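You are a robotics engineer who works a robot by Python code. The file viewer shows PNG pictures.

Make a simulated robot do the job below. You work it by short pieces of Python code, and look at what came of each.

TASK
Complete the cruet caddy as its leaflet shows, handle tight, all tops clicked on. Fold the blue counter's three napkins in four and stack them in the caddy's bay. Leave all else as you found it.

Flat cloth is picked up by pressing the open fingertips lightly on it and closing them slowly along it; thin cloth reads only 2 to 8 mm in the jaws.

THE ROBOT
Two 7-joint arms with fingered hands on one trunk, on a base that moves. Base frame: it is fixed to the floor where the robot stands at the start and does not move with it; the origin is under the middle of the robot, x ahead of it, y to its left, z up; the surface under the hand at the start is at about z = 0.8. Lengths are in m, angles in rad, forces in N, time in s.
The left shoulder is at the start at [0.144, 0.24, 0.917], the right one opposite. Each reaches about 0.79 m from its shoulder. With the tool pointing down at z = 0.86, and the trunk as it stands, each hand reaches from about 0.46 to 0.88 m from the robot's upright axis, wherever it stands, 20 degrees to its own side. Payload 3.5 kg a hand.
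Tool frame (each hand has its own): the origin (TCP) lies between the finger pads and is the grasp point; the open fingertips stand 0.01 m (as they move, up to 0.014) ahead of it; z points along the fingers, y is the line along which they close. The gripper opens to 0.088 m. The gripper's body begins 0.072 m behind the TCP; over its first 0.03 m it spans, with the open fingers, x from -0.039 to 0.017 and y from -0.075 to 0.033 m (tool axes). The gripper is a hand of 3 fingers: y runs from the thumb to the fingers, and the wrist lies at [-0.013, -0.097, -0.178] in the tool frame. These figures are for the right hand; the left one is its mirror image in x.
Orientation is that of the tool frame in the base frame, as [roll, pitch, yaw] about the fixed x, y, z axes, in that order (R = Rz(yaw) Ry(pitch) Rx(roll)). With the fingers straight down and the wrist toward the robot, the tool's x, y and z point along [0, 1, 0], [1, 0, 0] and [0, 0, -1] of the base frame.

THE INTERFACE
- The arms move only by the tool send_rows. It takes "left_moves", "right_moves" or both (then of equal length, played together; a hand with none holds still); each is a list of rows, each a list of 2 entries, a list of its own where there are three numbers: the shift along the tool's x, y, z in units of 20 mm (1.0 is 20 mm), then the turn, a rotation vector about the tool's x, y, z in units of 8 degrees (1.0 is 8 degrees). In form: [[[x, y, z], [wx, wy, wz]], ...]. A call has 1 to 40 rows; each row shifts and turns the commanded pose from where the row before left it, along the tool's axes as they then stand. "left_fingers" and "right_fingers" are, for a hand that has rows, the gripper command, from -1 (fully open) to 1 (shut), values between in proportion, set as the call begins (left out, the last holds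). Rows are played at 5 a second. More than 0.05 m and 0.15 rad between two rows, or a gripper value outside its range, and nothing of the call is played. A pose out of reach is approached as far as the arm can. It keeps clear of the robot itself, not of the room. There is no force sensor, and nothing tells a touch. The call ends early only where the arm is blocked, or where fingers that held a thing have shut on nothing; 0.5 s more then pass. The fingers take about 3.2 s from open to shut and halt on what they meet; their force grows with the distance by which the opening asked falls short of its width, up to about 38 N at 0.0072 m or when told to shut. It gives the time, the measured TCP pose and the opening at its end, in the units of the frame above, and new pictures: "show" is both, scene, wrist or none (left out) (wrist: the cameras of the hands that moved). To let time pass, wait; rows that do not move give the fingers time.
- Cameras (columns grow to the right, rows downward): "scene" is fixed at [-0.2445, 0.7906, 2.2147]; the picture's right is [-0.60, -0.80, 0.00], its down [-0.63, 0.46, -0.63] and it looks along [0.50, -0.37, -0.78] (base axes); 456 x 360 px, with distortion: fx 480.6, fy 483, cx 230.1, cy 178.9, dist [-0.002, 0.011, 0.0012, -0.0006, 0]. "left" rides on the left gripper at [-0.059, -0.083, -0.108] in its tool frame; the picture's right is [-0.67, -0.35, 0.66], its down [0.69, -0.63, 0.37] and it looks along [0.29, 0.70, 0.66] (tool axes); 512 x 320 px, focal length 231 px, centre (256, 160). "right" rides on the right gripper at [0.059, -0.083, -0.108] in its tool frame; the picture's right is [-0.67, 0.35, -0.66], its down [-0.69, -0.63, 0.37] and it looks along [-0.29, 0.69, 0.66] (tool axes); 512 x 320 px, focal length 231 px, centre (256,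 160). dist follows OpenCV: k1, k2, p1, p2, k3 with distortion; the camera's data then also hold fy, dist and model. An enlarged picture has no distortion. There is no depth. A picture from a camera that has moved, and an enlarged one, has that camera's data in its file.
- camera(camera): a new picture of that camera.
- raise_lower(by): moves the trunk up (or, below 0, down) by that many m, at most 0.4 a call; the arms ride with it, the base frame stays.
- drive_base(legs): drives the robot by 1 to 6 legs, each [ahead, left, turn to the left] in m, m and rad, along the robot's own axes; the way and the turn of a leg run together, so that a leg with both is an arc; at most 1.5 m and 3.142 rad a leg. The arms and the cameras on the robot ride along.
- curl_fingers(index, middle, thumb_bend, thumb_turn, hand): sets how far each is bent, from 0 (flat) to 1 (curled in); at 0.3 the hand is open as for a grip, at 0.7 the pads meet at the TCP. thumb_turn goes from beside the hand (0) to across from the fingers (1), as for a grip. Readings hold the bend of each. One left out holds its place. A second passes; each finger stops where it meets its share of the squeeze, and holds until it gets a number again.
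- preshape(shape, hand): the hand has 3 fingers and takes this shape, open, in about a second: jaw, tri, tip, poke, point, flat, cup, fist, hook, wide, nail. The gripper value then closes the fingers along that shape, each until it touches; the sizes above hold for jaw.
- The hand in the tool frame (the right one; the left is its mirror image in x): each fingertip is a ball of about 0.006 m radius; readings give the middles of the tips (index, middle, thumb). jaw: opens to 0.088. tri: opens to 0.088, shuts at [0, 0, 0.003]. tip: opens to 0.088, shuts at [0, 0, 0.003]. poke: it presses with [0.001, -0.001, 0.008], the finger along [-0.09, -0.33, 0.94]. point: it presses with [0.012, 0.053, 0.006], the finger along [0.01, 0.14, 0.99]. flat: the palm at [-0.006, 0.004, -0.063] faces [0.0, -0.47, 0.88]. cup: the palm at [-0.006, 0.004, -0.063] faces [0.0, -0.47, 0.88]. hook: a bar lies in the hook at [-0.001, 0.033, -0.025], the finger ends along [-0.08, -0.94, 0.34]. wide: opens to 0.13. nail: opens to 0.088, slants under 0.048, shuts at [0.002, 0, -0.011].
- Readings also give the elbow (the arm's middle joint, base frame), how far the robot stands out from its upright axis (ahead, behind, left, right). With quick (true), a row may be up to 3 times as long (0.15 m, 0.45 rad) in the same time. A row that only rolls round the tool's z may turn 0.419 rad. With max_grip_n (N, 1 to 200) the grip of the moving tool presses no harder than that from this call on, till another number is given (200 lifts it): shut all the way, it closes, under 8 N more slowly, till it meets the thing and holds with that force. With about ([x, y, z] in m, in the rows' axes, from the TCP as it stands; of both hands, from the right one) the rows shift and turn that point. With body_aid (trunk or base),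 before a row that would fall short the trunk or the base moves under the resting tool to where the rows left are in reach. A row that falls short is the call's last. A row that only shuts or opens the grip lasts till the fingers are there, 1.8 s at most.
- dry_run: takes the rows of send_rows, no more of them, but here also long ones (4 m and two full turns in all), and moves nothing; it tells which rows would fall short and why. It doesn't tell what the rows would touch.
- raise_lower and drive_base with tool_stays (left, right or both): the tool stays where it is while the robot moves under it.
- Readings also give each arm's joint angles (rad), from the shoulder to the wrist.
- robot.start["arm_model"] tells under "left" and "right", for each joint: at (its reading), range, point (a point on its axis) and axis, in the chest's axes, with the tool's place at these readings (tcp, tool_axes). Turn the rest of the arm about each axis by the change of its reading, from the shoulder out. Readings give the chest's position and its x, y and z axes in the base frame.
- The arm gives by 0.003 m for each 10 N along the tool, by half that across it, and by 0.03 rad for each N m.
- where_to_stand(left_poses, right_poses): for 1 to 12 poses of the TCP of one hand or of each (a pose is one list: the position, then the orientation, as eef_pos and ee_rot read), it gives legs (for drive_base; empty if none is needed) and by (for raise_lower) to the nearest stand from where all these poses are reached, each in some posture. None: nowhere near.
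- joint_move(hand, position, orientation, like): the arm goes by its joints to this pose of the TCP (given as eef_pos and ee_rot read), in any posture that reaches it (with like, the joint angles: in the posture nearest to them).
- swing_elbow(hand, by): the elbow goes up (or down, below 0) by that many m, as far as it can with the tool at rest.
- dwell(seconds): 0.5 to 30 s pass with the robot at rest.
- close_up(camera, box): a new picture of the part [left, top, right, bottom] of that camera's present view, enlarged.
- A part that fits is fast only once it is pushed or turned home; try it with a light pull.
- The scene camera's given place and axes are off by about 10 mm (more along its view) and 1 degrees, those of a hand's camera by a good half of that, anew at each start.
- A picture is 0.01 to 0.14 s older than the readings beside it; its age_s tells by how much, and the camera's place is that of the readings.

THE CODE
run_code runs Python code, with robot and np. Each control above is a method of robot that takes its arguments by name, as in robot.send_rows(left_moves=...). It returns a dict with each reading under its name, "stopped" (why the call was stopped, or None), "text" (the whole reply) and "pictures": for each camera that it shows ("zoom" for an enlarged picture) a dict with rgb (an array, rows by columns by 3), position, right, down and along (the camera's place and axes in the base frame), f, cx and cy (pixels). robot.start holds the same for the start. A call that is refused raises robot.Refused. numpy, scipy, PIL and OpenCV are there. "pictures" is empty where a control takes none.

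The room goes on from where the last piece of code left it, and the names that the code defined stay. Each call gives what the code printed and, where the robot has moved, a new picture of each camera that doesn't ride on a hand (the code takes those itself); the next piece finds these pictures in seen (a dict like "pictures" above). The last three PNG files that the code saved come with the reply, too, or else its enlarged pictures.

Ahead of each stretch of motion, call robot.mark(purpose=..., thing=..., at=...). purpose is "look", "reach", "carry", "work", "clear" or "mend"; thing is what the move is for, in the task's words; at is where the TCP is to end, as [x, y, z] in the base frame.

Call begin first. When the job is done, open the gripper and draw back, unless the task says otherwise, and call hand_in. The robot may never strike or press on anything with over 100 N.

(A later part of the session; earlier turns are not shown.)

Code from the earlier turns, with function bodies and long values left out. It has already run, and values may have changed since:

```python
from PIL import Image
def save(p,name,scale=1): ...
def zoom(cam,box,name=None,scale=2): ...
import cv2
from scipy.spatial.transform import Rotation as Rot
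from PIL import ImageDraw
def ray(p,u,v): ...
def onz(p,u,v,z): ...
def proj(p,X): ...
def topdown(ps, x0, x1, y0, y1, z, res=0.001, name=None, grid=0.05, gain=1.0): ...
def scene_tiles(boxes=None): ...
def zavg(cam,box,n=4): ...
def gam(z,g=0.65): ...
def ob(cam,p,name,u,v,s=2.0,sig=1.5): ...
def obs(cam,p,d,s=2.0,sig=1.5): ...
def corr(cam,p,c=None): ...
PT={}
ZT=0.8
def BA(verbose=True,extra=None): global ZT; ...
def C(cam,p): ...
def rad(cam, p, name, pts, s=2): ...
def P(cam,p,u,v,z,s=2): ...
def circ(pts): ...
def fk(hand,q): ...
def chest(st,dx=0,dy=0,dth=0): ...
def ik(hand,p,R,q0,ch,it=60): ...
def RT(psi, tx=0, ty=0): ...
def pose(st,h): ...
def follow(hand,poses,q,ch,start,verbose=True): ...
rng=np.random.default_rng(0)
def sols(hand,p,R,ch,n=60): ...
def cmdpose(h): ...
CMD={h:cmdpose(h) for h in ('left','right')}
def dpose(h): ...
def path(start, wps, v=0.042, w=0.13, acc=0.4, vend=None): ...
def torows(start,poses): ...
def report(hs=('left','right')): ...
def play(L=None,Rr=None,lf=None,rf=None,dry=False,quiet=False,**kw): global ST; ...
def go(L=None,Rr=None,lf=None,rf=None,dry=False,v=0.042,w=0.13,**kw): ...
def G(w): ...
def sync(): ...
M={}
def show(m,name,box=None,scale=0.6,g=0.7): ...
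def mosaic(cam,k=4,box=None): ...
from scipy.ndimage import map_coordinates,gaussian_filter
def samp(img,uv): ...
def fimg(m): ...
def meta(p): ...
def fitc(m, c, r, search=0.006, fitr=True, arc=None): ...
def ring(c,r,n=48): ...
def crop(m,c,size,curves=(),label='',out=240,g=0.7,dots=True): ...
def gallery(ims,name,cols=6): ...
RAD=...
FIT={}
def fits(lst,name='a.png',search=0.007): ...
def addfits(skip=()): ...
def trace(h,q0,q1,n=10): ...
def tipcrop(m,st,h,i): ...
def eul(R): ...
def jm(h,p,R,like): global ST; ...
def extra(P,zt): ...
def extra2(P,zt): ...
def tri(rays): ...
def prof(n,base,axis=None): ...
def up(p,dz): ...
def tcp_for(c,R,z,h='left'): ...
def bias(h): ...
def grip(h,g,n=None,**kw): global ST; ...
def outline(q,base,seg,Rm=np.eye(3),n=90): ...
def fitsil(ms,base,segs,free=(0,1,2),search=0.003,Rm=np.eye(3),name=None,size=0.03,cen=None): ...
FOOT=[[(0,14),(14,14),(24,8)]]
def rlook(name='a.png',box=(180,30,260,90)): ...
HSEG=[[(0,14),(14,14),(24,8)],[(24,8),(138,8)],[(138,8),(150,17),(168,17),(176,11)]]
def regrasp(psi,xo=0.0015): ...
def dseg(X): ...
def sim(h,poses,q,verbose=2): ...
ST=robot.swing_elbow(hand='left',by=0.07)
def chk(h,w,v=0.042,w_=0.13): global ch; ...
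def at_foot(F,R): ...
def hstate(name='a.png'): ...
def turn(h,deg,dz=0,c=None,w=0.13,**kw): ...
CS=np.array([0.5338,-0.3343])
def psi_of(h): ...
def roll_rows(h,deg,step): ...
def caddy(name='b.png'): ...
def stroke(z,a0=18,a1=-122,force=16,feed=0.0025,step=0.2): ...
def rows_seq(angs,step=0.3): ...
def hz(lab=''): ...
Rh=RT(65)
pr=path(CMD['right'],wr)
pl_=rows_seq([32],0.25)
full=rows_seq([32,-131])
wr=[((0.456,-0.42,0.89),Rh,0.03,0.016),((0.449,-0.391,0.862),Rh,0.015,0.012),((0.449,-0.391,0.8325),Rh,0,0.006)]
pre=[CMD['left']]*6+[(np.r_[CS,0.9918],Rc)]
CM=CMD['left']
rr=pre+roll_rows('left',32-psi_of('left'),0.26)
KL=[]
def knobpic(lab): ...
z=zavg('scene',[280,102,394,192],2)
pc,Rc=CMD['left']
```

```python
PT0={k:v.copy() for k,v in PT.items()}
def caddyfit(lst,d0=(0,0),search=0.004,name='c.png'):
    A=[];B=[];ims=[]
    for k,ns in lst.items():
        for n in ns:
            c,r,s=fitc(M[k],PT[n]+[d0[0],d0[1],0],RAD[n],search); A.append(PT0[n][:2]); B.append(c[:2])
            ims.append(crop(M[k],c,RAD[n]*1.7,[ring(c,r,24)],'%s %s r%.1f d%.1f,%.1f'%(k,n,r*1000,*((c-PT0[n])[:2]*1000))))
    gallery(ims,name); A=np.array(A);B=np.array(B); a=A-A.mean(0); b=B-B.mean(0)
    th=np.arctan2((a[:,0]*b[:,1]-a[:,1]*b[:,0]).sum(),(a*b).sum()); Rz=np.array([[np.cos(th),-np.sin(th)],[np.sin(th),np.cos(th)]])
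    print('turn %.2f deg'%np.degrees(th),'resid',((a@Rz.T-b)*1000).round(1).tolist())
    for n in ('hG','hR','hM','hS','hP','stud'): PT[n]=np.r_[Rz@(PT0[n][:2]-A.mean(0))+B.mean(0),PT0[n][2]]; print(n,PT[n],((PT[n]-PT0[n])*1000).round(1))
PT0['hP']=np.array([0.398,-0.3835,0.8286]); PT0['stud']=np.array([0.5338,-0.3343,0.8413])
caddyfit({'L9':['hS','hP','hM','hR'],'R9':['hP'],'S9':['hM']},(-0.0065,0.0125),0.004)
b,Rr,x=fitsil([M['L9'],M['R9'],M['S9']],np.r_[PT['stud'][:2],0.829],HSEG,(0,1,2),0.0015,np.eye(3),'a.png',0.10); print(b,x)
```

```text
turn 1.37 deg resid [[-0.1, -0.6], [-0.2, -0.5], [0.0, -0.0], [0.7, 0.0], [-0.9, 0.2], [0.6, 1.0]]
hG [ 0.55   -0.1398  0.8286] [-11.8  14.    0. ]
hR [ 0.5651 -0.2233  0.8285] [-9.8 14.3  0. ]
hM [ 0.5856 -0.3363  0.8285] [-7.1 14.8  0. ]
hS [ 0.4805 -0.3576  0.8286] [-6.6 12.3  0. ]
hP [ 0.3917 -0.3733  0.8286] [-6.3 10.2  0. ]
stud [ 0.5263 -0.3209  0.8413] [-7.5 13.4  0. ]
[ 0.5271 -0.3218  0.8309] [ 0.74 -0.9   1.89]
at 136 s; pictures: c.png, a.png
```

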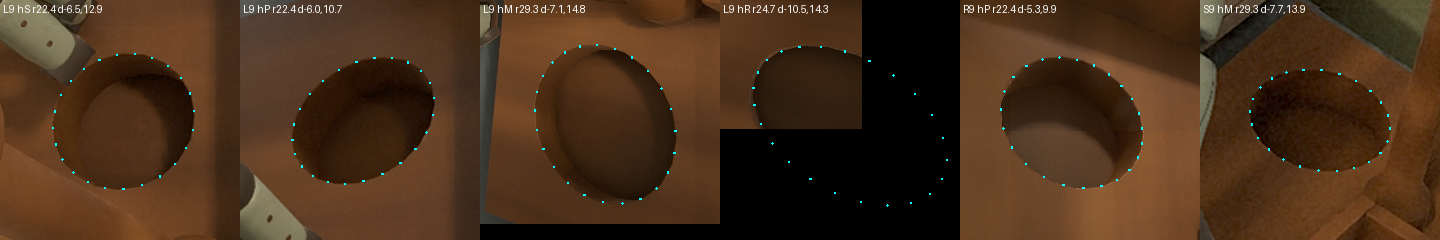

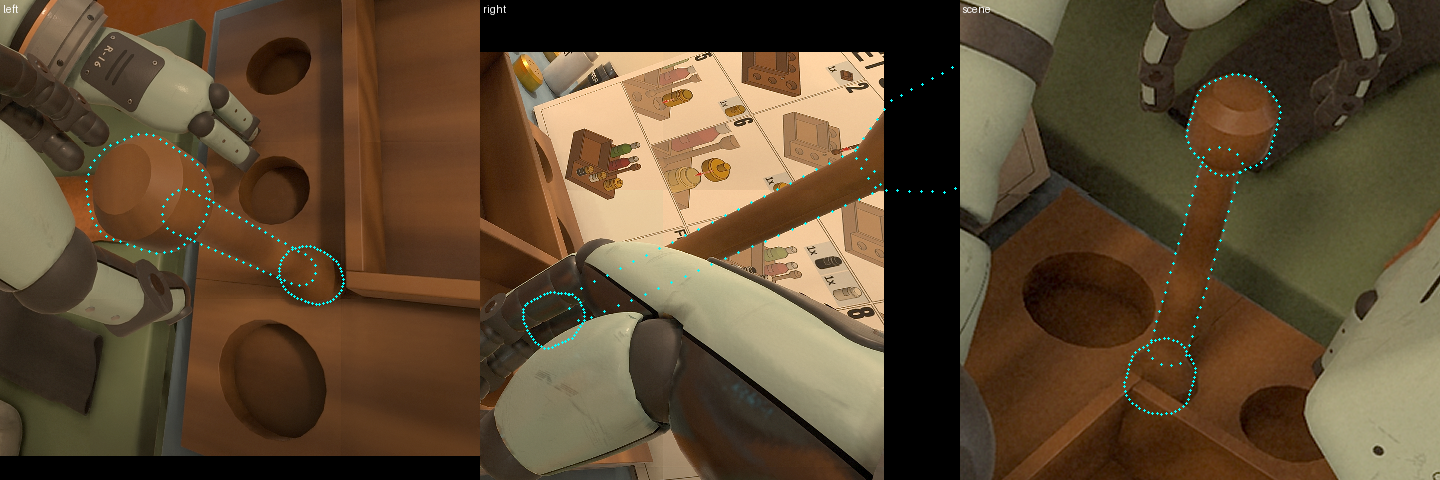

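```python
CS=np.array([0.5267,-0.3213])
UW=[]
def unwrap(lab):
    m=mosaic('right',6,(342,0,2,3)); q=corr('right',meta(m))
    d=q['position'][:2]-CS; a0=np.arctan2(d[1],d[0]); th=a0+np.radians(np.arange(-80,80.1,0.5)); zs=np.arange(0.965,0.90,-0.0003)
    X=np.stack(np.broadcast_arrays(CS[0]+0.008*np.cos(th)[None],CS[1]+0.008*np.sin(th)[None],zs[:,None]),-1)
    a=samp(m['rgb'].astype(float),proj(q,X)).mean(-1); UW.append((lab,a))
    ims=[]
    for l,b in UW[-8:]:
        hp=b/gaussian_filter(b,25); im=Image.fromarray(np.clip(128+(gaussian_filter(hp,(2,1))-1)*1800,0,255).astype(np.uint8)).convert('RGB').resize((321,321)); ImageDraw.Draw(im).text((3,3),l,fill=(255,0,0)); ims.append(im)
    gallery(ims,'a.png',4)
unwrap('before')
robot.mark(purpose='work',thing='caddy handle (tighten, caddy steadied)',at=[0.527,-0.321,0.992])
pc,Rc=CMD['left']; pre=[(np.r_[CS,0.9918],Rc@Rot.from_euler('z',-5,degrees=True).as_matrix())]; CM=CMD['left']; CMD['left']=pre[-1]; rr=pre+roll_rows('left',22-psi_of('left'),0.3); CMD['left']=CM
if play(rr,dry=True):
    play(rr); play([CMD['left']],lf=1.0,max_grip_n=16); print(ST['left_fingertips'])
    for i in range(5):
        play(roll_rows('left',-20,0.18)); print(ST['left_fingertips']); unwrap('%d'%psi_of('left'))
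        if ST['left_fingertips'][2][0]<-0.003 or ST['stopped']: break
```

```text
11 rows; ['every row is in reach']
t 139.0 stopped None
left [ 0.5265 -0.321   0.9921] psi 22.7 w 0.0557 meas-cmd [-0.2  0.3  0.3] [-0.13 -0.27  0.7 ] q [2.796, 0.415, -1.51, 1.382, 2.513, -2.204, 2.644] el [0.395, -0.06, 1.155]
t 140.7 stopped None
left [ 0.5264 -0.3212  0.9916] psi 22.4 w 0.0293 meas-cmd [-0.3  0.1 -0.2] [-0.08 -0.24  0.41] q [2.796, 0.417, -1.508, 1.384, 2.51, -2.203, 2.642] el [0.395, -0.06, 1.155]
[[-0.0059, 0.0209, 0.0022], [0.0092, 0.0195, 0.0024], [0.0003, -0.0196, 0.0024]]
t 141.8 stopped None
left [ 0.527  -0.3208  0.9918] psi 2.8 w 0.0266 meas-cmd [0.3 0.5 0. ] [-0.06  0.01  0.82] q [2.639, 0.503, -1.29, 1.522, 2.293, -2.155, 2.37] el [0.428, -0.028, 1.126]
[[-0.0042, 0.0208, 0.0027], [0.0093, 0.0168, 0.0028], [-0.005, -0.0187, 0.0016]]
at 142 s; pictures: scene, a.png
```

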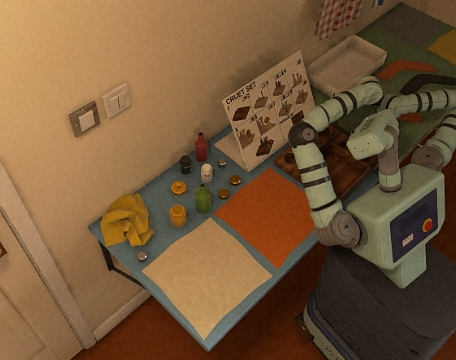

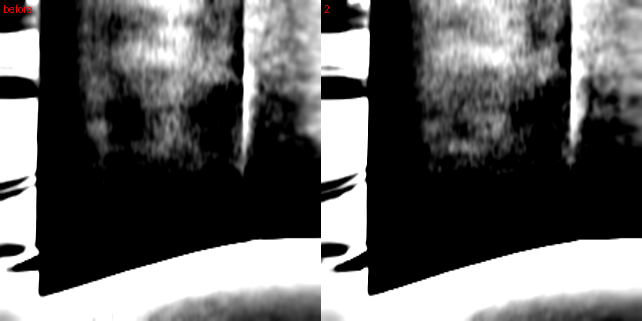

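```python
def side(psi,tilt,zk=0.9882,dz=0.002):
    R=RT(psi)@Rot.from_euler('y',-tilt,degrees=True).as_matrix()
    return np.r_[CS,zk]-R@np.array([0.002*np.sin(np.radians(tilt)),0,dz]),R
p,R=side(15,85); print(R.round(2),p)
w=[side(2+13*s,85*s)+(0.0,) for s in (0.25,0.5,0.75,1)]
chk('left',w); go(L=w,dry=True)
w2=w+[side(a,85)+(0.0,) for a in (0,-15,-30)]
chk('left',w2); go(L=w2,dry=True)
ims=[]
for l,b in UW:
    s=b[:130,50:]; s=s/gaussian_filter(s,(40,12)); ims.append(Image.fromarray(np.clip(128+(gaussian_filter(s,(2,2))-1)*3500,0,255).astype(np.uint8)).convert('RGB').resize((480,480)))
gallery(ims,'a.png')
```

```text
[[-0.02  0.97  0.26]
 [ 0.08  0.26 -0.96]
 [-1.    0.   -0.09]] [ 0.5262 -0.3195  0.9904]
left 15 rows; ik err 0.000 lowest elbow [0.471 0.039 0.818] end [0.471 0.039 0.818] q [ 1.55  0.44 -0.68  2.33  0.74 -1.8   2.98]
15 rows; ['every row is in reach']
left 21 rows; ik err 0.000 lowest elbow [0.47  0.037 0.817] end [0.465 0.136 0.874] q [ 1.61  0.81 -0.73  1.96  1.71 -0.59  1.61]
21 rows; ['every row is in reach']
at 142 s; pictures: scene, a.png
```

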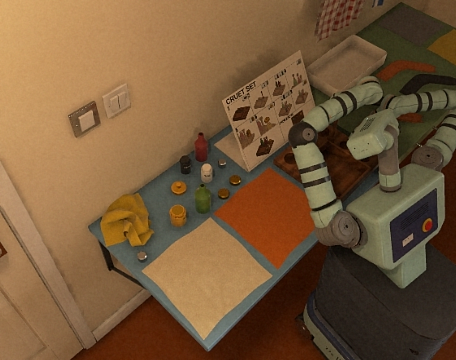

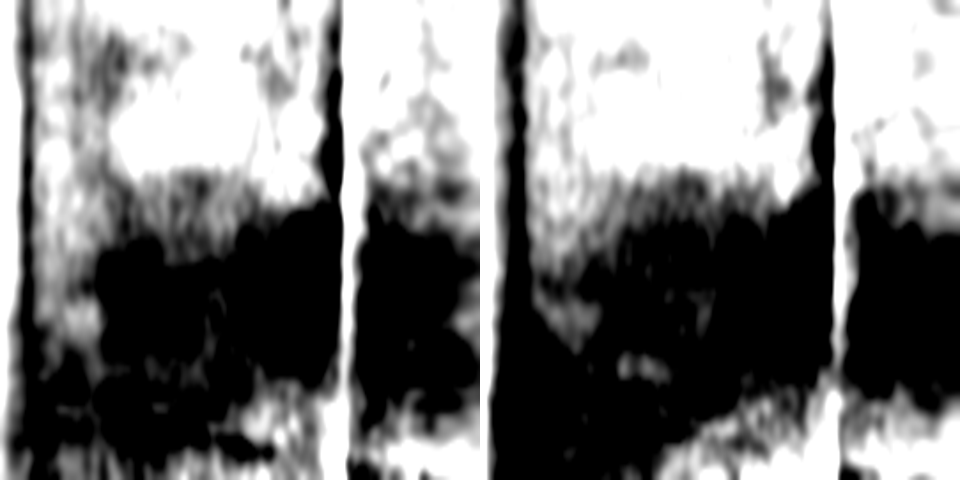

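```python
for psi,tilt in ((0,50),(0,60),(-15,60),(-30,60),(-30,75),(-45,75),(-15,70)):
    w=[side(2+(psi-2)*s,tilt*s)+(0.0,) for s in (0.25,0.5,0.75,1)]+[side(psi-a,tilt)+(0.0,) for a in (10,20)]
    print(psi,tilt); chk('left',w)
Image.new('RGB',(8,8)).save('a.png')
```

```text
0 50
left 12 rows; ik err 0.000 lowest elbow [0.48  0.104 0.965] end [0.48  0.104 0.965] q [ 1.95  0.8  -0.78  1.95  1.7  -1.3   1.99]
0 60
left 14 rows; ik err 0.000 lowest elbow [0.476 0.121 0.942] end [0.476 0.121 0.942] q [ 1.86  0.83 -0.77  2.01  1.59 -1.1   2.01]
-15 60
left 14 rows; ik err 0.000 lowest elbow [0.483 0.095 0.904] end [0.483 0.095 0.904] q [ 1.76  0.7  -0.61  1.82  1.92 -1.2   1.55]
-30 60
left 15 rows; ik err 0.000 lowest elbow [0.486 0.068 0.889] end [0.488 0.058 0.89 ] q [ 1.75  0.56 -0.52  1.6   2.22 -1.42  1.24]
-30 75
left 17 rows; ik err 0.000 lowest elbow [0.472 0.093 0.845] end [0.479 0.06  0.85 ] q [ 1.62  0.52 -0.47  1.61  2.26 -1.28  1.21]
-45 75
left 18 rows; ik err 0.000 lowest elbow [0.477 0.057 0.842] end [0.485 0.018 0.864] q [ 1.71  0.4  -0.44  1.32  2.57 -1.61  1.07]
-15 70
left 15 rows; ik err 0.000 lowest elbow [0.477 0.105 0.881] end [0.477 0.105 0.881] q [ 1.67  0.7  -0.6   1.85  1.91 -1.03  1.51]
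at 142 s; pictures: a.png
```

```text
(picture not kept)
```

```python
play([CMD['left']],lf=G(0.058),quiet=True)
w=[side(2+4*s,62*s)+(0.0,) for s in (0.25,0.5,0.75,1)]
chk('left',w)
if go(L=w,dry=True):
    go(L=w); pl,Rl=pose(ST,'left'); print('knob in tool',Rl.T@(np.r_[CS,0.988]-pl))
    play([CMD['left']]*3,lf=1.0,max_grip_n=24); print(ST['left_fingertips'])
    UW.clear(); unwrap('side0'); lag0=dpose('left')[1][2]; t0=np.array(ST['left_fingertips'])
    z=zavg('left',(210,140,338,220),2); save(gam(z),'b.png',1.6)
    for i in range(3):
        turn('left',-6,c=np.r_[CS,0]); t1=np.array(ST['left_fingertips']); print('tips moved',((t1-t0)*1000).round(1).tolist()); unwrap('%d'%psi_of('left'))
        if dpose('left')[1][2]-lag0>1.1 or np.abs(t1-t0).max()>0.004: break
    z=zavg('left',(210,140,338,220),2); save(gam(z),'c.png',1.6)
```

```text
left 11 rows; ik err 0.000 lowest elbow [0.477 0.102 0.991] end [0.477 0.102 0.991] q [ 2.05  0.83 -0.95  2.21  1.29 -1.51  2.89]
11 rows; ['every row is in reach']
t 145.9 stopped None
left [ 0.5264 -0.3197  0.9911] psi 6.3 w 0.0581 meas-cmd [-0.2  0.7  0.4] [ 0.15 -0.27  0.28] q [2.049, 0.812, -0.939, 2.213, 1.293, -1.546, 2.908] el [0.478, 0.1, 0.991]
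knob in tool [0.002  0.0001 0.0029]
t 148.2 stopped None
left [ 0.5263 -0.3202  0.9909] psi 6.3 w 0.0253 meas-cmd [-0.3  0.2  0.2] [ 0.02 -0.1   0.27] q [2.047, 0.81, -0.939, 2.213, 1.292, -1.546, 2.911] el [0.478, 0.1, 0.991]
[[-0.005, 0.0211, 0.0032], [0.0096, 0.0213, 0.0031], [0.0002, -0.0184, 0.0022]]
t 148.9 stopped None
left [ 0.5271 -0.32    0.9905] psi 0.8 w 0.0253 meas-cmd [ 0.4  0.4 -0.2] [ 0.12 -0.29  0.78] q [1.995, 0.831, -0.899, 2.19, 1.293, -1.414, 2.737] el [0.478, 0.11, 0.979]
tips moved [[0.0, -1.5, 0.2], [0.6, -0.8, 0.0], [-1.4, -1.0, 1.6]]
t 149.9 stopped None
left [ 0.5276 -0.3187  0.9907] psi -5.2 w 0.0251 meas-cmd [0.8 1.7 0. ] [ 0.16 -0.22  0.84] q [1.948, 0.852, -0.859, 2.157, 1.33, -1.279, 2.543] el [0.476, 0.12, 0.968]
tips moved [[0.0, -1.5, 0.2], [0.9, -1.3, -0.8], [-2.8, -1.4, 1.0]]
t 150.7 stopped None
left [ 0.5284 -0.318   0.9905] psi -10.9 w 0.0251 meas-cmd [ 1.5  2.4 -0.2] [0.02 0.09 1.12] q [1.908, 0.86, -0.831, 2.112, 1.398, -1.164, 2.353] el [0.474, 0.126, 0.959]
tips moved [[0.0, -1.5, 0.2], [0.2, -1.3, -0.9], [-2.8, -1.4, 1.0]]
at 151 s; pictures: scene, b.png, a.png, c.png
```

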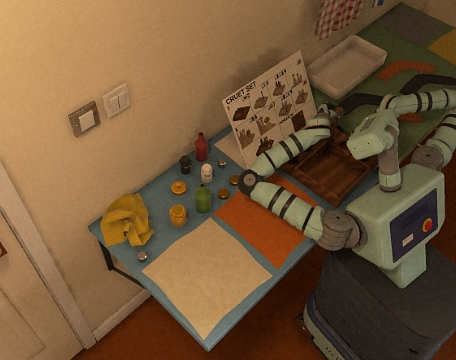

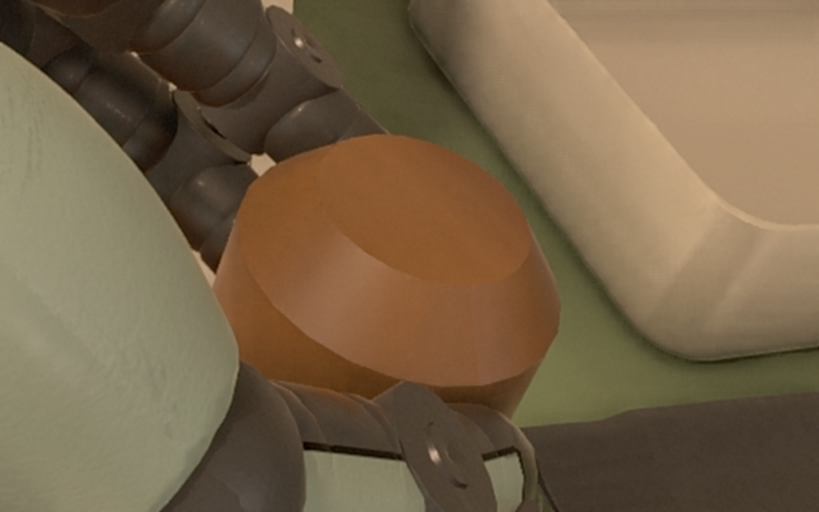

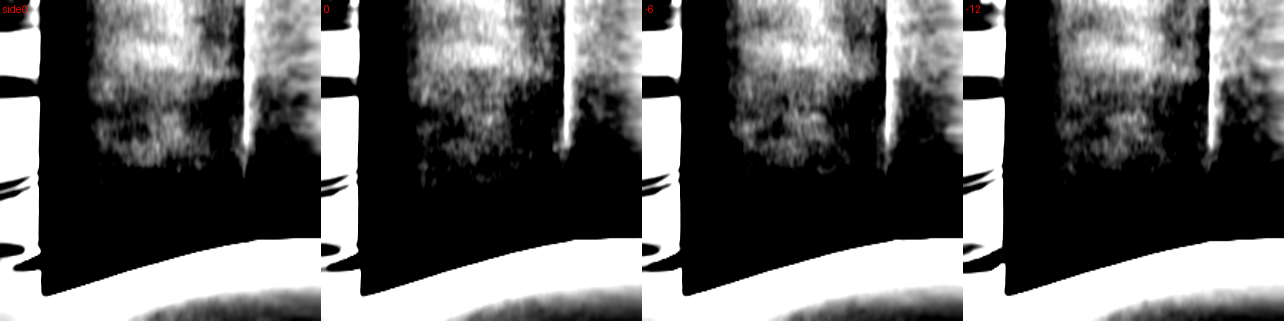

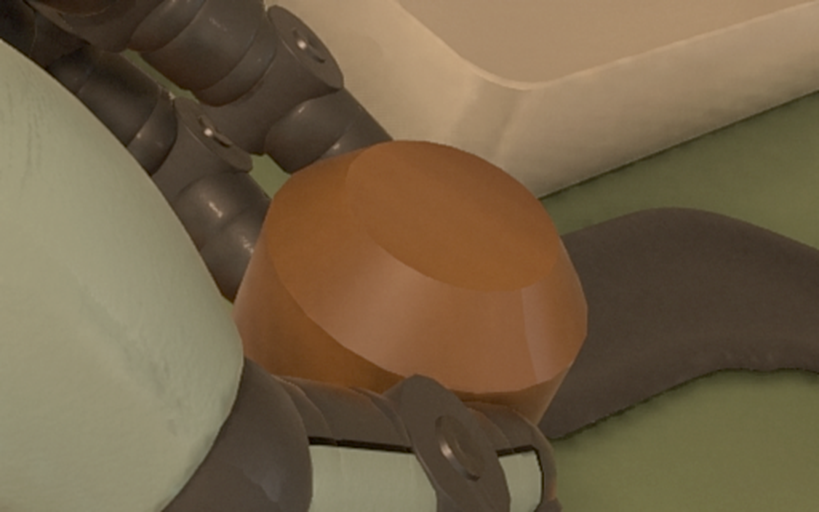

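```python
CAMT={}
for h,k in (('left','L9'),('right','R9')):
    pass
def camat(h,p,R):
    pl,Rl=pose(ST,h); m=robot.camera(camera=h)['pictures'][h] if h not in CAMT else None
    if h not in CAMT:
        q=corr(h,meta(m)); CAMT[h]=(Rl.T@(q['position']-pl),[Rl.T@q[a] for a in ('right','down','along')])
    o,a=CAMT[h]; return dict(position=np.array(p)+R@o,right=R@a[0],down=R@a[1],along=R@a[2],f=231.1,cx=256,cy=160)
mask=np.zeros((320,512),np.uint8)
cv2.fillPoly(mask,[np.array([(262,150),(340,106),(420,118),(512,165),(512,320),(410,320),(385,228),(305,265),(215,307),(200,280),(282,215),(275,172)])],1)
free=np.pad(1-mask,1); dist=cv2.distanceTransform(free,cv2.DIST_L2,3)[1:-1,1:-1]
keys=[up(PT['hG'],0.125),PT['hG'],up(PT['hR'],0.125),PT['hR'],up(PT['hM'],0.06),PT['hM'],up(PT['hS'],0.06),PT['hS'],up(PT['hP'],0.06),PT['hP']]
best=[]
ch=chest(ST)
for i in range(6000):
    p=np.array([rng.uniform(0.42,0.6),rng.uniform(-0.62,-0.52),rng.uniform(0.90,1.05)]); a=(rng.uniform(50,85),rng.uniform(-35,5),rng.uniform(-25,25))
    q=camat('right',p,RT(*a)); uv=proj(q,np.array(keys)); s=min((dist[int(v),int(u)] if 0<=u<512 and 0<=v<320 else -1) for u,v in uv)
    if s>10:
        d=lambda X:np.arctan2(*(np.array(X)[:2]-q['position'][:2])[::-1]); sep=min(abs(d(k)-d(CS))*np.linalg.norm(CS-q['position'][:2]) for k in keys[:6])
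        best.append((min(s,30)+min(sep,0.035)*600,s,sep,p,a))
best.sort(key=lambda b:-b[0]); n=0
for b in best[:60]:
    q,e,el=ik('right',b[3],RT(*b[4]),ST['right_joint angles'],ch)
    if e<1e-3 and abs(q[4])<2.7 and n<10: n+=1; print(round(b[1]),round(b[2],3),b[3].round(2),np.round(b[4]),q.round(2),el.round(2))
Image.new('RGB',(8,8)).save('a.png')
```

```text
36 0.024 [ 0.42 -0.58  0.98] [ 50. -30. -13.] [ 0.43  1.16  1.23  2.16  2.69 -1.97  0.34] [ 0.21 -0.73  0.81]
34 0.021 [ 0.44 -0.53  0.93] [ 55. -35.   3.] [ 0.14  1.13  1.06  2.2   2.64 -1.5   0.05] [ 0.16 -0.73  0.81]
40 0.021 [ 0.44 -0.57  1.  ] [ 55. -32. -23.] [ 0.44  1.2   1.19  2.14  2.65 -1.84  0.09] [ 0.22 -0.74  0.83]
at 151 s; pictures: a.png
```

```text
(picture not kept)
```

```python
for z in (0.8046,0.8066,0.8086,0.8106):
    c,r,s=fitc(M['R1'],np.r_[PT0['hG'][:2],z],0.0293,0.0005,False,arc=(-100,40)); print(z,((c-PT0['hG'])[:2]*1000).round(1),round(s,4))
pr_,Rr_=np.array([0.44,-0.57,0.98]),RT(55,-22,-15)
print(proj(camat('right',pr_,Rr_),np.array(keys)).round())
pc,Rc=CMD['left']
Rg=RT(5); pg=tcp_for(PT['green'],Rg,0.9196)+Rg@[0.001,0,0]
wl=[(pc+Rc@[-0.01,0,-0.05],Rc,0.03),((0.53,-0.12,1.04),RT(-5,0,-25),0.1),(up(pg,0.075)+[-0.01,-0.06,0],Rg,0.04),(up(pg,0.045),Rg,0,0.025)]
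wr=[(up(CMD['right'][0],0.05),None,0.03),(pr_,Rr_)]
chk('left',wl); chk('right',wr); go(L=wl,Rr=wr,dry=True)
```

```text
0.8046 [ 2.7 -0.5] 0.2531
0.8066 [ 1.5 -0.3] 0.2524
0.8086 [ 0.4 -0.2] 0.2506
0.8106 [-0.9  0.1] 0.249
[[222.  26.]
 [173.  57.]
 [232.  56.]
 [179.  87.]
 [217. 121.]
 [189. 135.]
 [175.  90.]
 [142. 110.]
 [114.  42.]
 [ 73.  72.]]
left 18 rows; ik err 0.000 lowest elbow [0.471 0.133 0.959] end [0.223 0.305 1.032] q [ 1.82  1.98 -0.96  1.71  2.18 -1.58  0.84]
right 9 rows; ik err 0.000 lowest elbow [ 0.089 -0.727  0.961] end [ 0.089 -0.727  0.961] q [ 2.44  2.48 -1.44  2.17  2.83 -1.34 -0.44]
18 rows; ['every row is in reach']
at 151 s; pictures: scene
```

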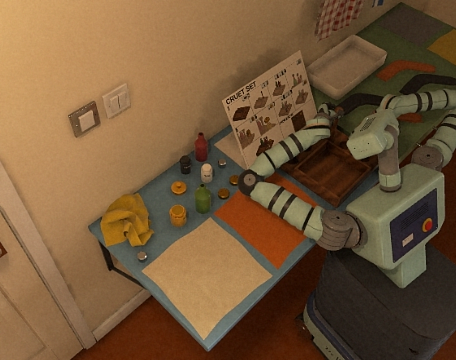

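```python
robot.mark(purpose='clear',thing='caddy handle',at=[0.53,-0.12,1.04])
pm,Rm_=pose(ST,'left')
play([(pm,Rm_)]*7,lf=G(0.058),quiet=True)
pc,Rc=CMD['left']; wl[0]=(pc+Rc@[-0.01,0,-0.05],Rc,0.03)
wr=[(up(CMD['right'][0],0.05),None,0.03),(np.array([0.445,-0.565,0.97]),RT(52,-20,-13))]
robot.mark(purpose='reach',thing='green oil bottle',at=[float(a) for a in pg])
go(L=wl,Rr=wr,lf=G(0.046),rf=G(0.04))
M['L10']=mosaic('left',4); M['R10']=mosaic('right',4,(0,0,3,2))
show(M['R10'],'b.png',scale=0.8)
fits({'L10':['green','must']},'a.png',0.004)
caddyfit({'R10':['hS','hP','hM','hR']},(0,0),0.004)
b,Rr,x=fitsil([M['R10']],np.r_[PT['stud'][:2],0.829],FOOT+[[(24,8),(100,8)]],(0,2),0.0015); print(b,x)
```

```text
t 156.9 stopped None
left [0.5774 0.2513 0.9648] psi 5.5 w 0.0462 meas-cmd [-3.3  0.8  0.2] [-0.12  0.01  0.51] q [1.796, 2.005, -0.922, 1.73, 2.196, -1.592, 0.85] el [0.217, 0.306, 1.032]
right [ 0.4448 -0.5654  0.9705] psi 56.8 w 0.0396 meas-cmd [-0.2 -0.4  0.5] [ 0.   -0.23  0.07] q [2.389, 2.482, -1.4, 2.201, 2.784, -1.306, -0.368] el [0.086, -0.724, 0.968]
turn 1.11 deg resid [[0.0, -0.2], [-0.2, -0.0], [0.1, 0.1], [0.1, 0.2]]
hG [ 0.5517 -0.1404  0.8286] [-10.1  13.4   0. ]
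hR [ 0.5665 -0.2239  0.8285] [-8.4 13.7  0. ]
hM [ 0.5864 -0.337   0.8285] [-6.3 14.1  0. ]
hS [ 0.4812 -0.3579  0.8286] [-5.9 12.   0. ]
hP [ 0.3924 -0.3732  0.8286] [-5.6 10.3  0. ]
stud [ 0.5272 -0.3214  0.8413] [-6.6 12.9  0. ]
[ 0.5274 -0.3214  0.829 ] [ 0.21 -0.02]
at 157 s; pictures: scene, b.png, a.png, c.png
```

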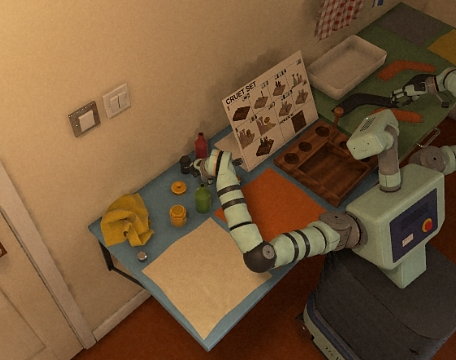

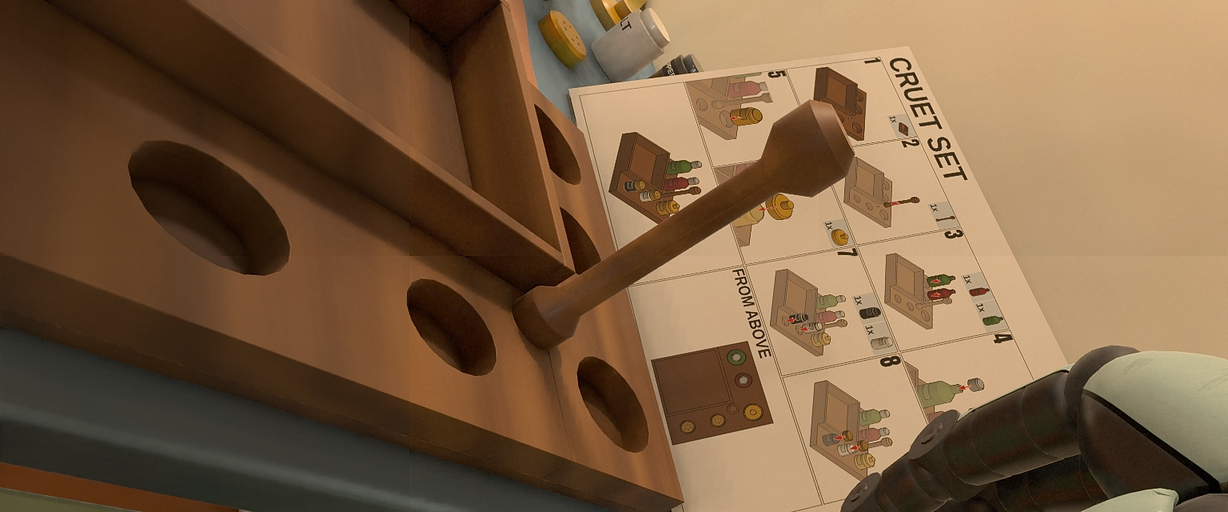

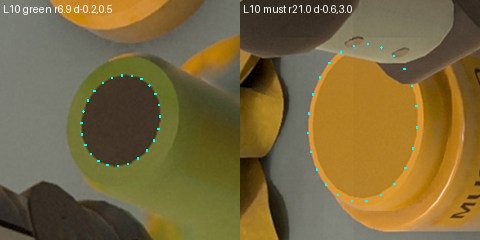

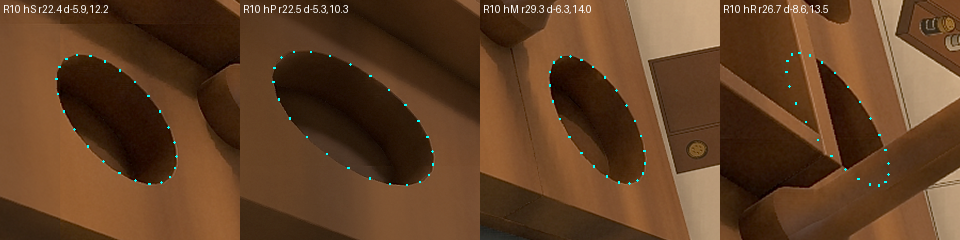

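```python
FIT.clear(); sync()
PT['green']=PT['green']+[-0.0002,0.0005,0]
ZF=0.809; ZD=0.8286
def grasp(name,z,psi,force,xo=0.001,R=None,via=0.02,n=1):
    R=RT(psi) if R is None else R; p=np.r_[PT[name][:2],z]-R@[xo,0,0]; b=bias('left')
    w=[(up(p-b,via),R,0.012,0.02),(p-b,R,0,0.014)] if CMD['left'][0][2]-z>via+0.012 else [(p-b,R,0,0.014)]
    chk('left',w); go(L=w,quiet=True)
    pl,Rl=pose(ST,'left'); print('thing in tool before closing',(Rl.T@(np.r_[PT[name][:2],z]-pl)*1000).round(1))
    play([CMD['left']]*n,lf=1.0,max_grip_n=force); print(ST['left_fingertips'])
    return pose(ST,'left')[0][2]-ZT
hg=grasp('green',0.9196,5,12)
def carry(w,at,thing,**kw):
    sync(); robot.mark(purpose='carry',thing=thing,at=[float(a) for a in at])
    ez,e=chk('left',w)
    if ez>0.9 and go(L=w,dry=True,**kw): go(L=w,**kw); print(ST['left_fingertips']); return True
    print('NOT MOVED'); return False
R=RT(-10); p=np.r_[PT['hG'][:2],ZD+0.007+hg]-R@[0.0015,0,0]
ok=carry([(up(CMD['left'][0],0.06),None,0.04),((0.55,0.0,0.985),RT(-3),0.1),(up(p,0.028),R,0.025),(p,R,0,0.015)],up(p,-0.026),'green oil bottle',v=0.036)
def both(tag):
    M['L'+tag]=mosaic('left',4,(128,80,3,3)); M['R'+tag]=mosaic('right',4,(0,0,3,2)); return M['L'+tag],M['R'+tag]
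ml,mr=both('11')
GSEG=[[(0,27.5),(80,27.5)],[(80,27.5),(104,11)],[(104,11),(127,11)]]
b,Rr,x=fitsil([ml,mr],np.r_[PT['hG'][:2],pose(ST,'left')[0][2]-hg],GSEG,(0,1,3,4),0.002,np.eye(3),'a.png',0.09); print('base-hole',(b-PT['hG'])*1000,Rr[:,2])
```

```text
left 4 rows; ik err 0.000 lowest elbow [0.216 0.305 1.032] end [0.207 0.306 1.033] q [ 1.73  2.04 -1.03  1.81  2.1  -1.37  0.78]
thing in tool before closing [ 1.3  0.3 -0.7]
t 160.3 stopped None
left [0.5802 0.2505 0.919 ] psi 5.0 w 0.0161 meas-cmd [ 0.3 -0.2 -0.3] [-0.01  0.09 -0.  ] q [1.717, 2.056, -1.007, 1.817, 2.114, -1.372, 0.784] el [0.204, 0.307, 1.0341]
[[-0.0059, 0.0133, 0.0036], [0.0086, 0.0123, 0.0036], [0.0, -0.0145, 0.0013]]
left 14 rows; ik err 0.000 lowest elbow [0.287 0.292 1.027] end [0.438 0.16  1.042] q [ 2.2   1.08 -0.99  2.05  2.15 -2.09  2.  ]
16 rows; ['every row is in reach']
t 164.7 stopped None
left [ 0.5522 -0.1416  0.9535] psi -9.8 w 0.0136 meas-cmd [0.7 0.3 0.5] [-0.17  0.01  0.21] q [2.253, 1.1, -1.045, 2.061, 2.154, -2.037, 1.988] el [0.432, 0.164, 1.054]
[[-0.0061, 0.0114, 0.0048], [0.0086, 0.0123, 0.0036], [-0.0013, -0.015, 0.0028]]
base-hole [-1.7605  1.3628  7.4848] [ 0.0131 -0.0165  0.9998]
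at 165 s; pictures: scene, a.png
```

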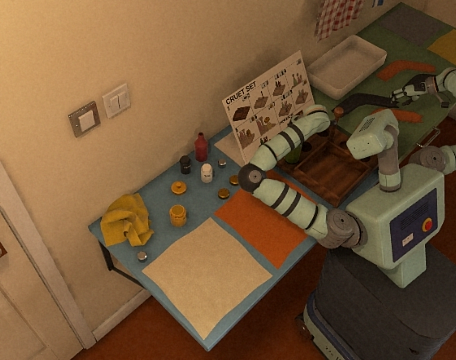

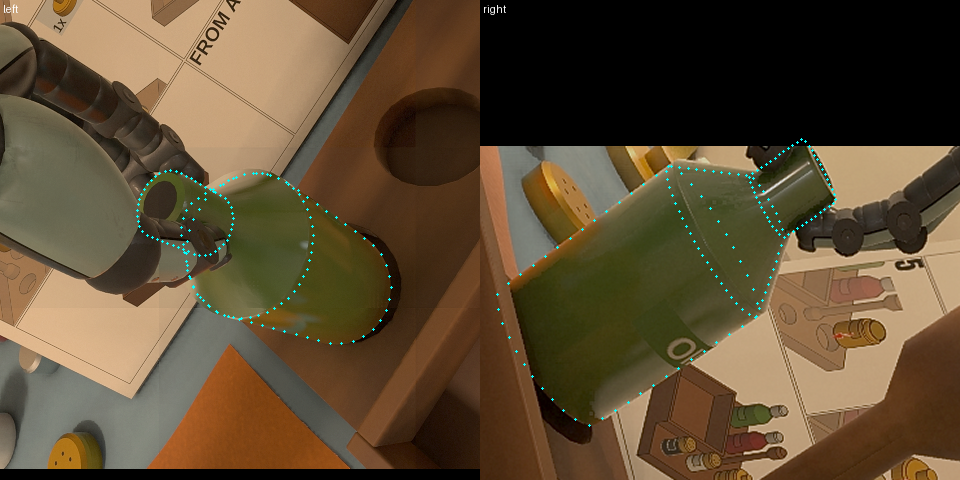

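```python
c,r,s=fitc(ml,PT['hR'],RAD['hR'],0.003); dl=(c-PT['hR']); print('hR in left',dl*1000,r)
def seat(base,axis,target,zend,zmid,v=0.006):
    dR=Rot.from_rotvec(np.cross(axis,[0,0,1.])).as_matrix(); pc,Rc=CMD['left']
    p1=np.r_[target[:2],base[2]]+dR@(pc-base); R1=dR@Rc
    go(L=[(up(p1,zmid-base[2]),R1,0.001,0.004),(up(p1,zend-base[2]),R1,0,v)]); print(ST['left_fingertips'])
seat(b,Rr[:,2],PT['hG']+dl*0.6,ZF+0.0003,ZD+0.003,0.008)
ml,mr=both('12')
b,Rr,x=fitsil([ml,mr],np.r_[PT['hG'][:2],pose(ST,'left')[0][2]-hg],[[(22,27.5),(80,27.5)]]+GSEG[1:],(0,1,2,3,4),0.0015,np.eye(3),'a.png',0.09); print('base-hole',(b-PT['hG'])*1000,Rr[:,2])
```

```text
hR in left [ 0.0003 -1.078   0.    ] 0.026329192195838805
t 166.0 stopped None
left [ 0.5526 -0.1416  0.9272] psi -9.8 w 0.0143 meas-cmd [0.9 0.3 0.9] [0.33 0.24 0.22] q [2.19, 1.107, -1.051, 2.126, 2.068, -1.995, 2.007] el [0.435, 0.169, 1.039]
[[-0.0058, 0.012, 0.0028], [0.0086, 0.0123, 0.0036], [0.0001, -0.015, 0.0024]]
base-hole [  0.9311  -0.6182 -17.5032] [0.0032 0.006  1.    ]
at 166 s; pictures: scene, a.png
```

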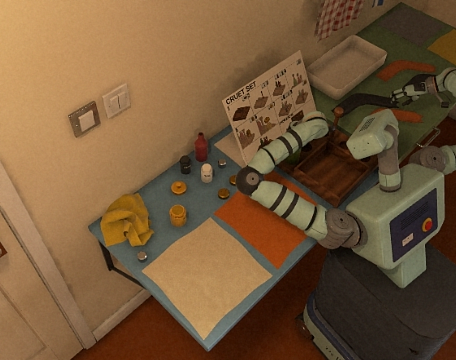

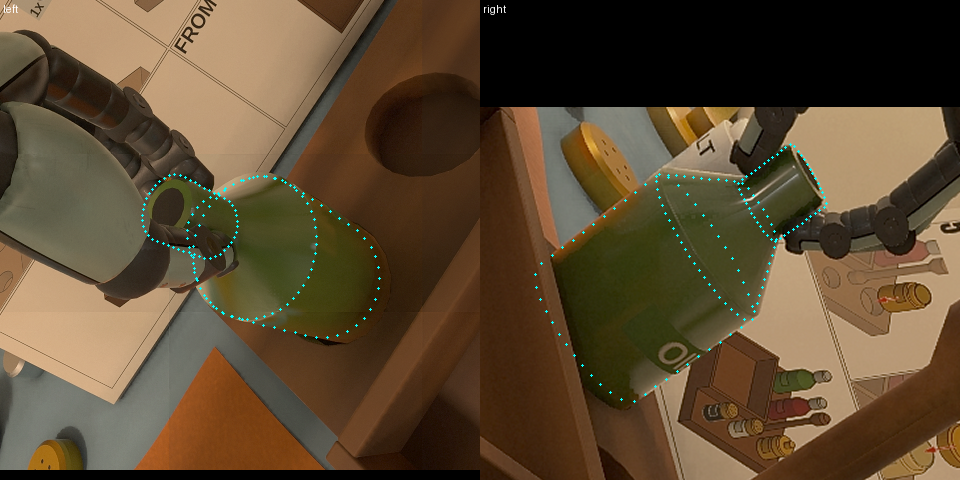

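```python
def Q(k): return corr(M[k]['cam'],meta(M[k]))
W=np.array([onz(Q('S1'),u/0.55,v/0.55,ZT) for u,v in ((300,365),(500,214),(225,415))]); print(W)
W2=np.array([onz(Q('L2'),u/0.6,v/0.6,ZT) for u,v in ((770,427),(1000,311),(1220,201))]); print(W2)
LTL,e=tri([ray(Q('R10'),910/0.8,46/0.8),ray(Q('S1'),483/0.55,131/0.55)]); print(LTL,e)
LBL,e=tri([ray(Q('R1'),178/0.6,188/0.6),ray(Q('L1'),902/0.6,291/0.6)]); print(LBL,e)
LBR,e=tri([ray(Q('R1'),655/0.6,526/0.6),ray(Q('L5'),914/0.6,330/0.6)]); print(LBR,e)
wd=W2[2]-W2[0]; wd/=np.linalg.norm(wd); WN=np.array([-wd[1],wd[0],0]); WN*=np.sign(WN[0]); WD=float(np.mean(W2@WN)); print(WN,WD,np.degrees(np.arctan2(WN[1],WN[0])))
def handspheres(h,w):
    s=[]
    for x in (-0.005,0.009): s+=[(x,w/2+0.006,0.003,0.007),(x*1.3,(w/2+0.006+0.036+0.2*w)/2+0.002,-0.012,0.008),(x*1.5,0.034+0.2*w,-0.03,0.009),(x*1.5,0.03+0.1*w,-0.05,0.011),(x*1.3,0.018,-0.07,0.014)]
    s+=[(0,-w/2-0.006,0.003,0.007),(0,-w/2-0.013,-0.015,0.009),(0,-0.032-0.2*w,-0.04,0.012),(0.003,-0.04,-0.07,0.02),(0.005,-0.01,-0.085,0.026),(0.013,-0.05,-0.115,0.04),(0.013,-0.075,-0.148,0.05),(0.013,-0.097,-0.178,0.06),(-0.059,-0.088,-0.115,0.024),(-0.035,-0.075,-0.125,0.015)]
    s=np.array(s)
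    if h=='right': s[:,0]*=-1
    return s
OB={}   # name: list of (x,y,z0,z1,r)
def setob(n,xy,z0):
    pr={'handle':[(0,24,14),(24,140,8),(140,176,17)],'green':[(0,90,27.5),(90,127,13)],'red':[(0,90,25),(90,128,13)],'salt':[(0,67,21)],'pepper':[(0,67,21)],'must':[(0,59,28)],'knob':[(0,15,28),(15,29,9)],'gA':[(0,16,21)],'gB':[(0,16,21)],'capR':[(0,23,15.5)],'capL':[(0,23,15.5)]}[n]
    OB[n]=[(xy[0],xy[1],z0+a/1000,z0+b/1000,r/1000) for a,b,r in pr]
for n in ('red','salt','pepper','must','knob','gA','gB','capR','capL'): setob(n,PT[n],ZT)
setob('handle',PT['stud'],ZD); setob('green',PT['hG'],0.810)
def clearance(h,ps,w,skip=(),extra=None):
    s=handspheres(h,w)
    if extra is not None: s=np.r_[s,extra]
    out={}
    e1=LBR-LBL; e2=LTL-LBL
    for i,(p,R) in enumerate(ps):
        X=p+s[:,:3]@R.T; r=s[:,3]; d={'wall':WD-X@WN-r}
        a=np.clip((X-LBL)@e1/(e1@e1),0,1); b=np.clip((X-LBL)@e2/(e2@e2),0,1); d['leaflet']=np.linalg.norm(X-LBL-np.outer(a,e1)-np.outer(b,e2),axis=1)-r
        for n,cs in OB.items():
            if n in skip: continue
            d[n]=np.min([np.hypot(np.maximum(np.hypot(X[:,0]-x,X[:,1]-y)-rr,0),np.maximum(np.maximum(z0-X[:,2],X[:,2]-z1),0))-r for x,y,z0,z1,rr in cs],0)
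        for n,v in d.items():
            if n not in out or v.min()<out[n][0]: out[n]=(v.min(),i,int(v.argmin()))
    print('clearance mm',{n:(round(v[0]*1000),v[1],v[2]) for n,v in sorted(out.items(),key=lambda a:a[1][0]) if v[0]<0.035})
    return min(v[0] for v in out.values())
Rg=RT(-50,0,25); print(Rg.round(2))
pg=np.r_[PT['red'][:2],0.9205]-Rg@[0.001,0,0]
sync()
wl=[(up(CMD['left'][0],0.05),None,0.03),((0.58,0.11,0.99),RT(-35,0,15),0.08),(up(pg,0.06)+[-0.05,0.005,0],Rg,0.04),(up(pg,0.04),Rg,0,0.025)]
chk('left',wl); clearance('left',path(CMD['left'],wl+[(pg,Rg)]),0.044,skip=('green',)); go(L=wl+[(pg,Rg)],dry=True)
```

```text
[[ 0.7962  0.2661  0.8016]
 [ 0.8567 -0.064   0.8016]
 [ 0.7839  0.3719  0.8016]]
[[0.7787 0.4042 0.8016]
 [0.8032 0.2503 0.8016]
 [0.8189 0.1485 0.8016]]
[0.7582 0.0407 1.0676] [0.0013, 0.0013]
[0.6084 0.0209 0.8083] [0.0003, 0.0003]
[ 0.6652 -0.3944  0.808 ] [0.001, 0.001]
[0.9879 0.1552 0.    ] 0.8321224843521112 8.92922213760536
[[ 0.69  0.64  0.32]
 [ 0.58 -0.77  0.27]
 [ 0.42  0.   -0.91]]
left 14 rows; ik err 0.000 lowest elbow [0.431 0.202 0.967] end [0.431 0.202 0.967] q [ 1.81  1.14 -0.55  1.11  1.85 -1.72 -0.17]
clearance mm {'red': (8, 14, 10), 'wall': (14, 13, 6), 'leaflet': (34, 11, 3)}
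16 rows; ['every row is in reach']
at 166 s; pictures: scene
```

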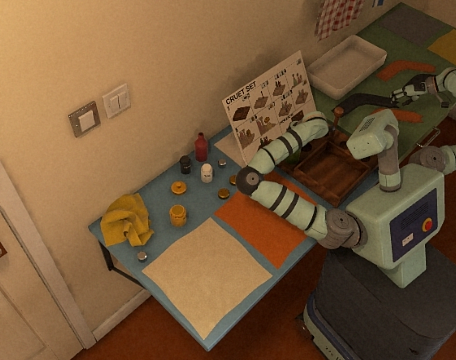

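```python
robot.mark(purpose='clear',thing='green oil bottle',at=[float(a) for a in up(CMD['left'][0],0.05)])
play([CMD['left']],lf=G(0.044),quiet=True)
robot.mark(purpose='reach',thing='red vinegar bottle',at=[float(a) for a in pg])
go(L=wl)
def refit(n,tag,search=0.003):
    M[tag]=mosaic('left',4,(128,80,3,3)); c,r,s=fitc(M[tag],PT[n],RAD[n],search); print(n,'shift',((c-PT[n])*1000).round(1),'r',round(r*1000,1)); b=np.r_[c[:2],ZT]
    key={'pepper':'salt','gB':'gA','capL':'capR'}.get(n,n)
    gallery([crop(M[tag],c,0.05,prof(key,b),n,out=600)],'a.png'); return c
c=refit('red','L13')
z=zavg('right',(150,0,278,80),2); save(gam(z),'b.png',1.5)
```

```text
t 171.5 stopped None
left [0.7753 0.1212 0.9605] psi -50.2 w 0.044 meas-cmd [-0.7 -0.2  0.4] [-0.02  0.16 -0.2 ] q [1.815, 1.148, -0.55, 1.136, 1.861, -1.735, -0.15] el [0.429, 0.206, 0.968]
red shift [-1.4  0.1  0. ] r 6.9
at 172 s; pictures: scene, a.png, b.png
```

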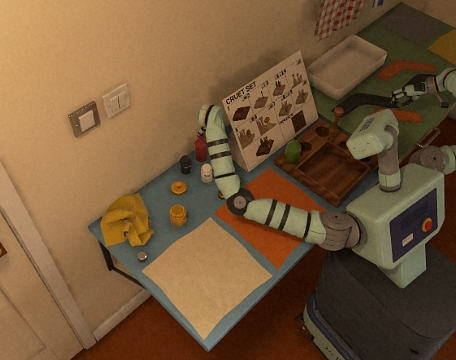

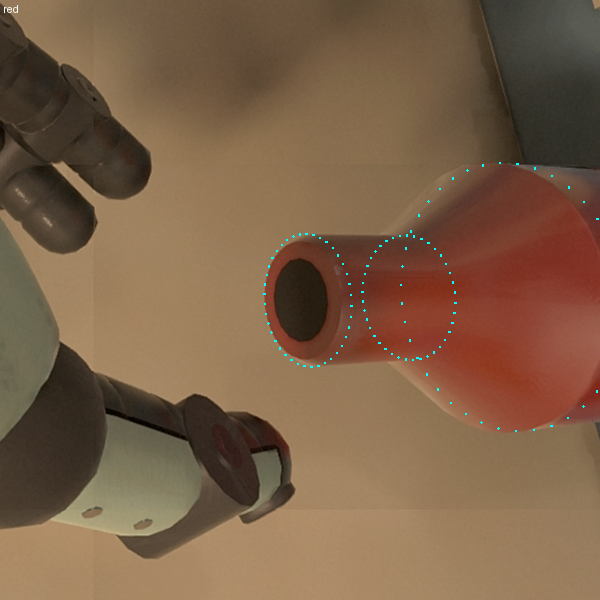

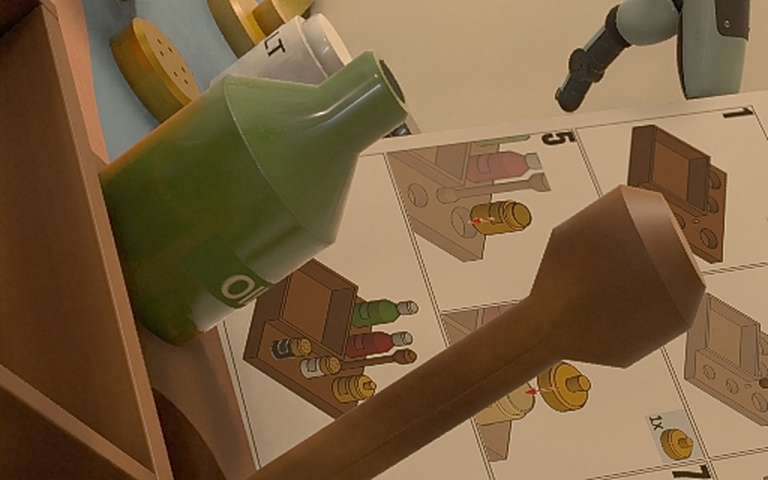

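```python
PT['red']=(PT['red']+2*c)/3
def grasp(name,zt,R,force,xo=0.001,via=0.02,n=1):
    # zt: height of the fingertips' middles
    p=np.r_[PT[name][:2],zt]-R@[xo,0,0.003]; b=bias('left')
    w=[(up(p-b,via),R,0.012,0.02),(p-b,R,0,0.014)] if CMD['left'][0][2]-p[2]>via+0.012 else [(p-b,R,0,0.014)]
    ez,e=chk('left',w); assert ez>0.89
    go(L=w,quiet=True)
    pl,Rl=pose(ST,'left'); print('thing in tool before closing',(Rl.T@(np.r_[PT[name][:2],zt]-pl)*1000).round(1))
    play([CMD['left']]*n,lf=1.0,max_grip_n=force); print(ST['left_fingertips'])
    pl,Rl=pose(ST,'left'); return Rl.T@(np.r_[PT[name][:2],ZT]-pl)
def held(bt,R,rs):  # spheres of the held thing in the tool frame
    return np.array([list(bt+R.T@[0,0,h/1000])+[r/1000] for h,r in rs])
bt=grasp('red',0.9175,Rg,12); OB.pop('red')
R=RT(-45,0,25); p=np.r_[PT['hR'][:2]+[0,-0.0006],ZD+0.007]-R@bt
w=[(up(CMD['left'][0],0.085)+[-0.005,0,0],None,0.03),((0.62,0.075,1.04),None,0.08),((0.59,-0.14,1.07),R,0.05),(up(p,0.10),R,0.04),(p,R,0,0.02)]
clearance('left',path(CMD['left'],w+[(up(p,-0.026),R)]),0.02,extra=held(bt,Rg,[(12,27),(40,26),(70,26)]))
chk('left',w); go(L=w+[(up(p,-0.026),R)],dry=True)
```

```text
left 4 rows; ik err 0.000 lowest elbow [0.422 0.216 0.943] end [0.422 0.216 0.943] q [ 1.69  1.16 -0.53  1.22  1.81 -1.62 -0.17]
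thing in tool before closing [ 0.8 -0.4  3.3]
t 174.7 stopped None
left [0.7745 0.1209 0.9193] psi -50.2 w 0.0139 meas-cmd [-0.3  0.  -0.1] [-0.06  0.2  -0.2 ] q [1.689, 1.171, -0.531, 1.236, 1.822, -1.639, -0.155] el [0.42, 0.22, 0.944]
[[-0.0046, 0.0119, 0.0044], [0.0096, 0.0128, 0.0033], [0.0002, -0.0152, 0.0024]]
clearance mm {'green': (6, 11, 20), 'leaflet': (19, 3, 2), 'wall': (20, 0, 20), 'handle': (32, 18, 4)}
left 19 rows; ik err 0.000 lowest elbow [0.425 0.213 0.949] end [0.469 0.075 1.048] q [ 2.27  0.79 -1.07  1.92  1.93 -2.01  1.35]
20 rows; ['every row is in reach']
at 175 s; pictures: scene
```

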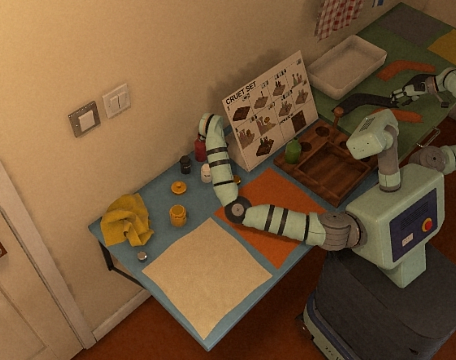

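```python
w=[(up(CMD['left'][0],0.085)+[-0.005,0.003,0],None,0.03),((0.615,0.09,1.045),None,0.08),((0.595,-0.14,1.08),R,0.05),(up(p,0.115),R,0.035),(p,R,0,0.02)]
clearance('left',path(CMD['left'],w),0.02,extra=held(bt,Rg,[(12,27),(40,26),(70,26)]))
carry(w,up(p,-0.026),'red vinegar bottle',v=0.036)
ml,mr=both('14')
RSEG=[[(0,25),(80,25)],[(80,25),(104,11)],[(104,11),(127.5,11)]]
pl,Rl=pose(ST,'left')
b,Rr,x=fitsil([ml,mr],pl+Rl@bt,RSEG,(0,1,2,3,4),0.0015,np.eye(3),'a.png',0.09); print(x,'base-hole',(b-PT['hR'])*1000,Rr[:,2])
cg,r,s=fitc(ml,PT['hM'],RAD['hM'],0.003); print('hM in left',(cg-PT['hM'])*1000,r)
gallery([crop(ml,PT['hR'],0.05,[ring(PT['hR'],0.0263),ring(b,0.025)],out=600),crop(ml,cg,0.05,[ring(cg,r)],out=600)],'b.png')
```

```text
clearance mm {'green': (17, 11, 20), 'wall': (20, 0, 20), 'leaflet': (26, 3, 2), 'handle': (33, 19, 4)}
left 20 rows; ik err 0.000 lowest elbow [0.424 0.214 0.949] end [0.469 0.075 1.048] q [ 2.27  0.79 -1.07  1.92  1.93 -2.01  1.35]
23 rows; ['every row is in reach']
t 180.2 stopped None
left [ 0.5654 -0.2264  0.9529] psi -45.1 w 0.0125 meas-cmd [ 0.5 -0.4 -0.4] [-0.08  0.19 -0.1 ] q [2.302, 0.796, -1.084, 1.922, 1.939, -1.997, 1.354] el [0.465, 0.078, 1.0549]
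[[-0.0051, 0.01, 0.0046], [0.0088, 0.0122, 0.0025], [0.0004, -0.0156, 0.0028]]
[ 1.58  1.8   0.72 -1.17 -0.31] base-hole [1.6643 0.5951 7.332 ] [-0.0031  0.0117  0.9999]
hM in left [-0.7534 -0.7594  0.    ] 0.029124437631802523
at 180 s; pictures: scene, a.png, b.png
```

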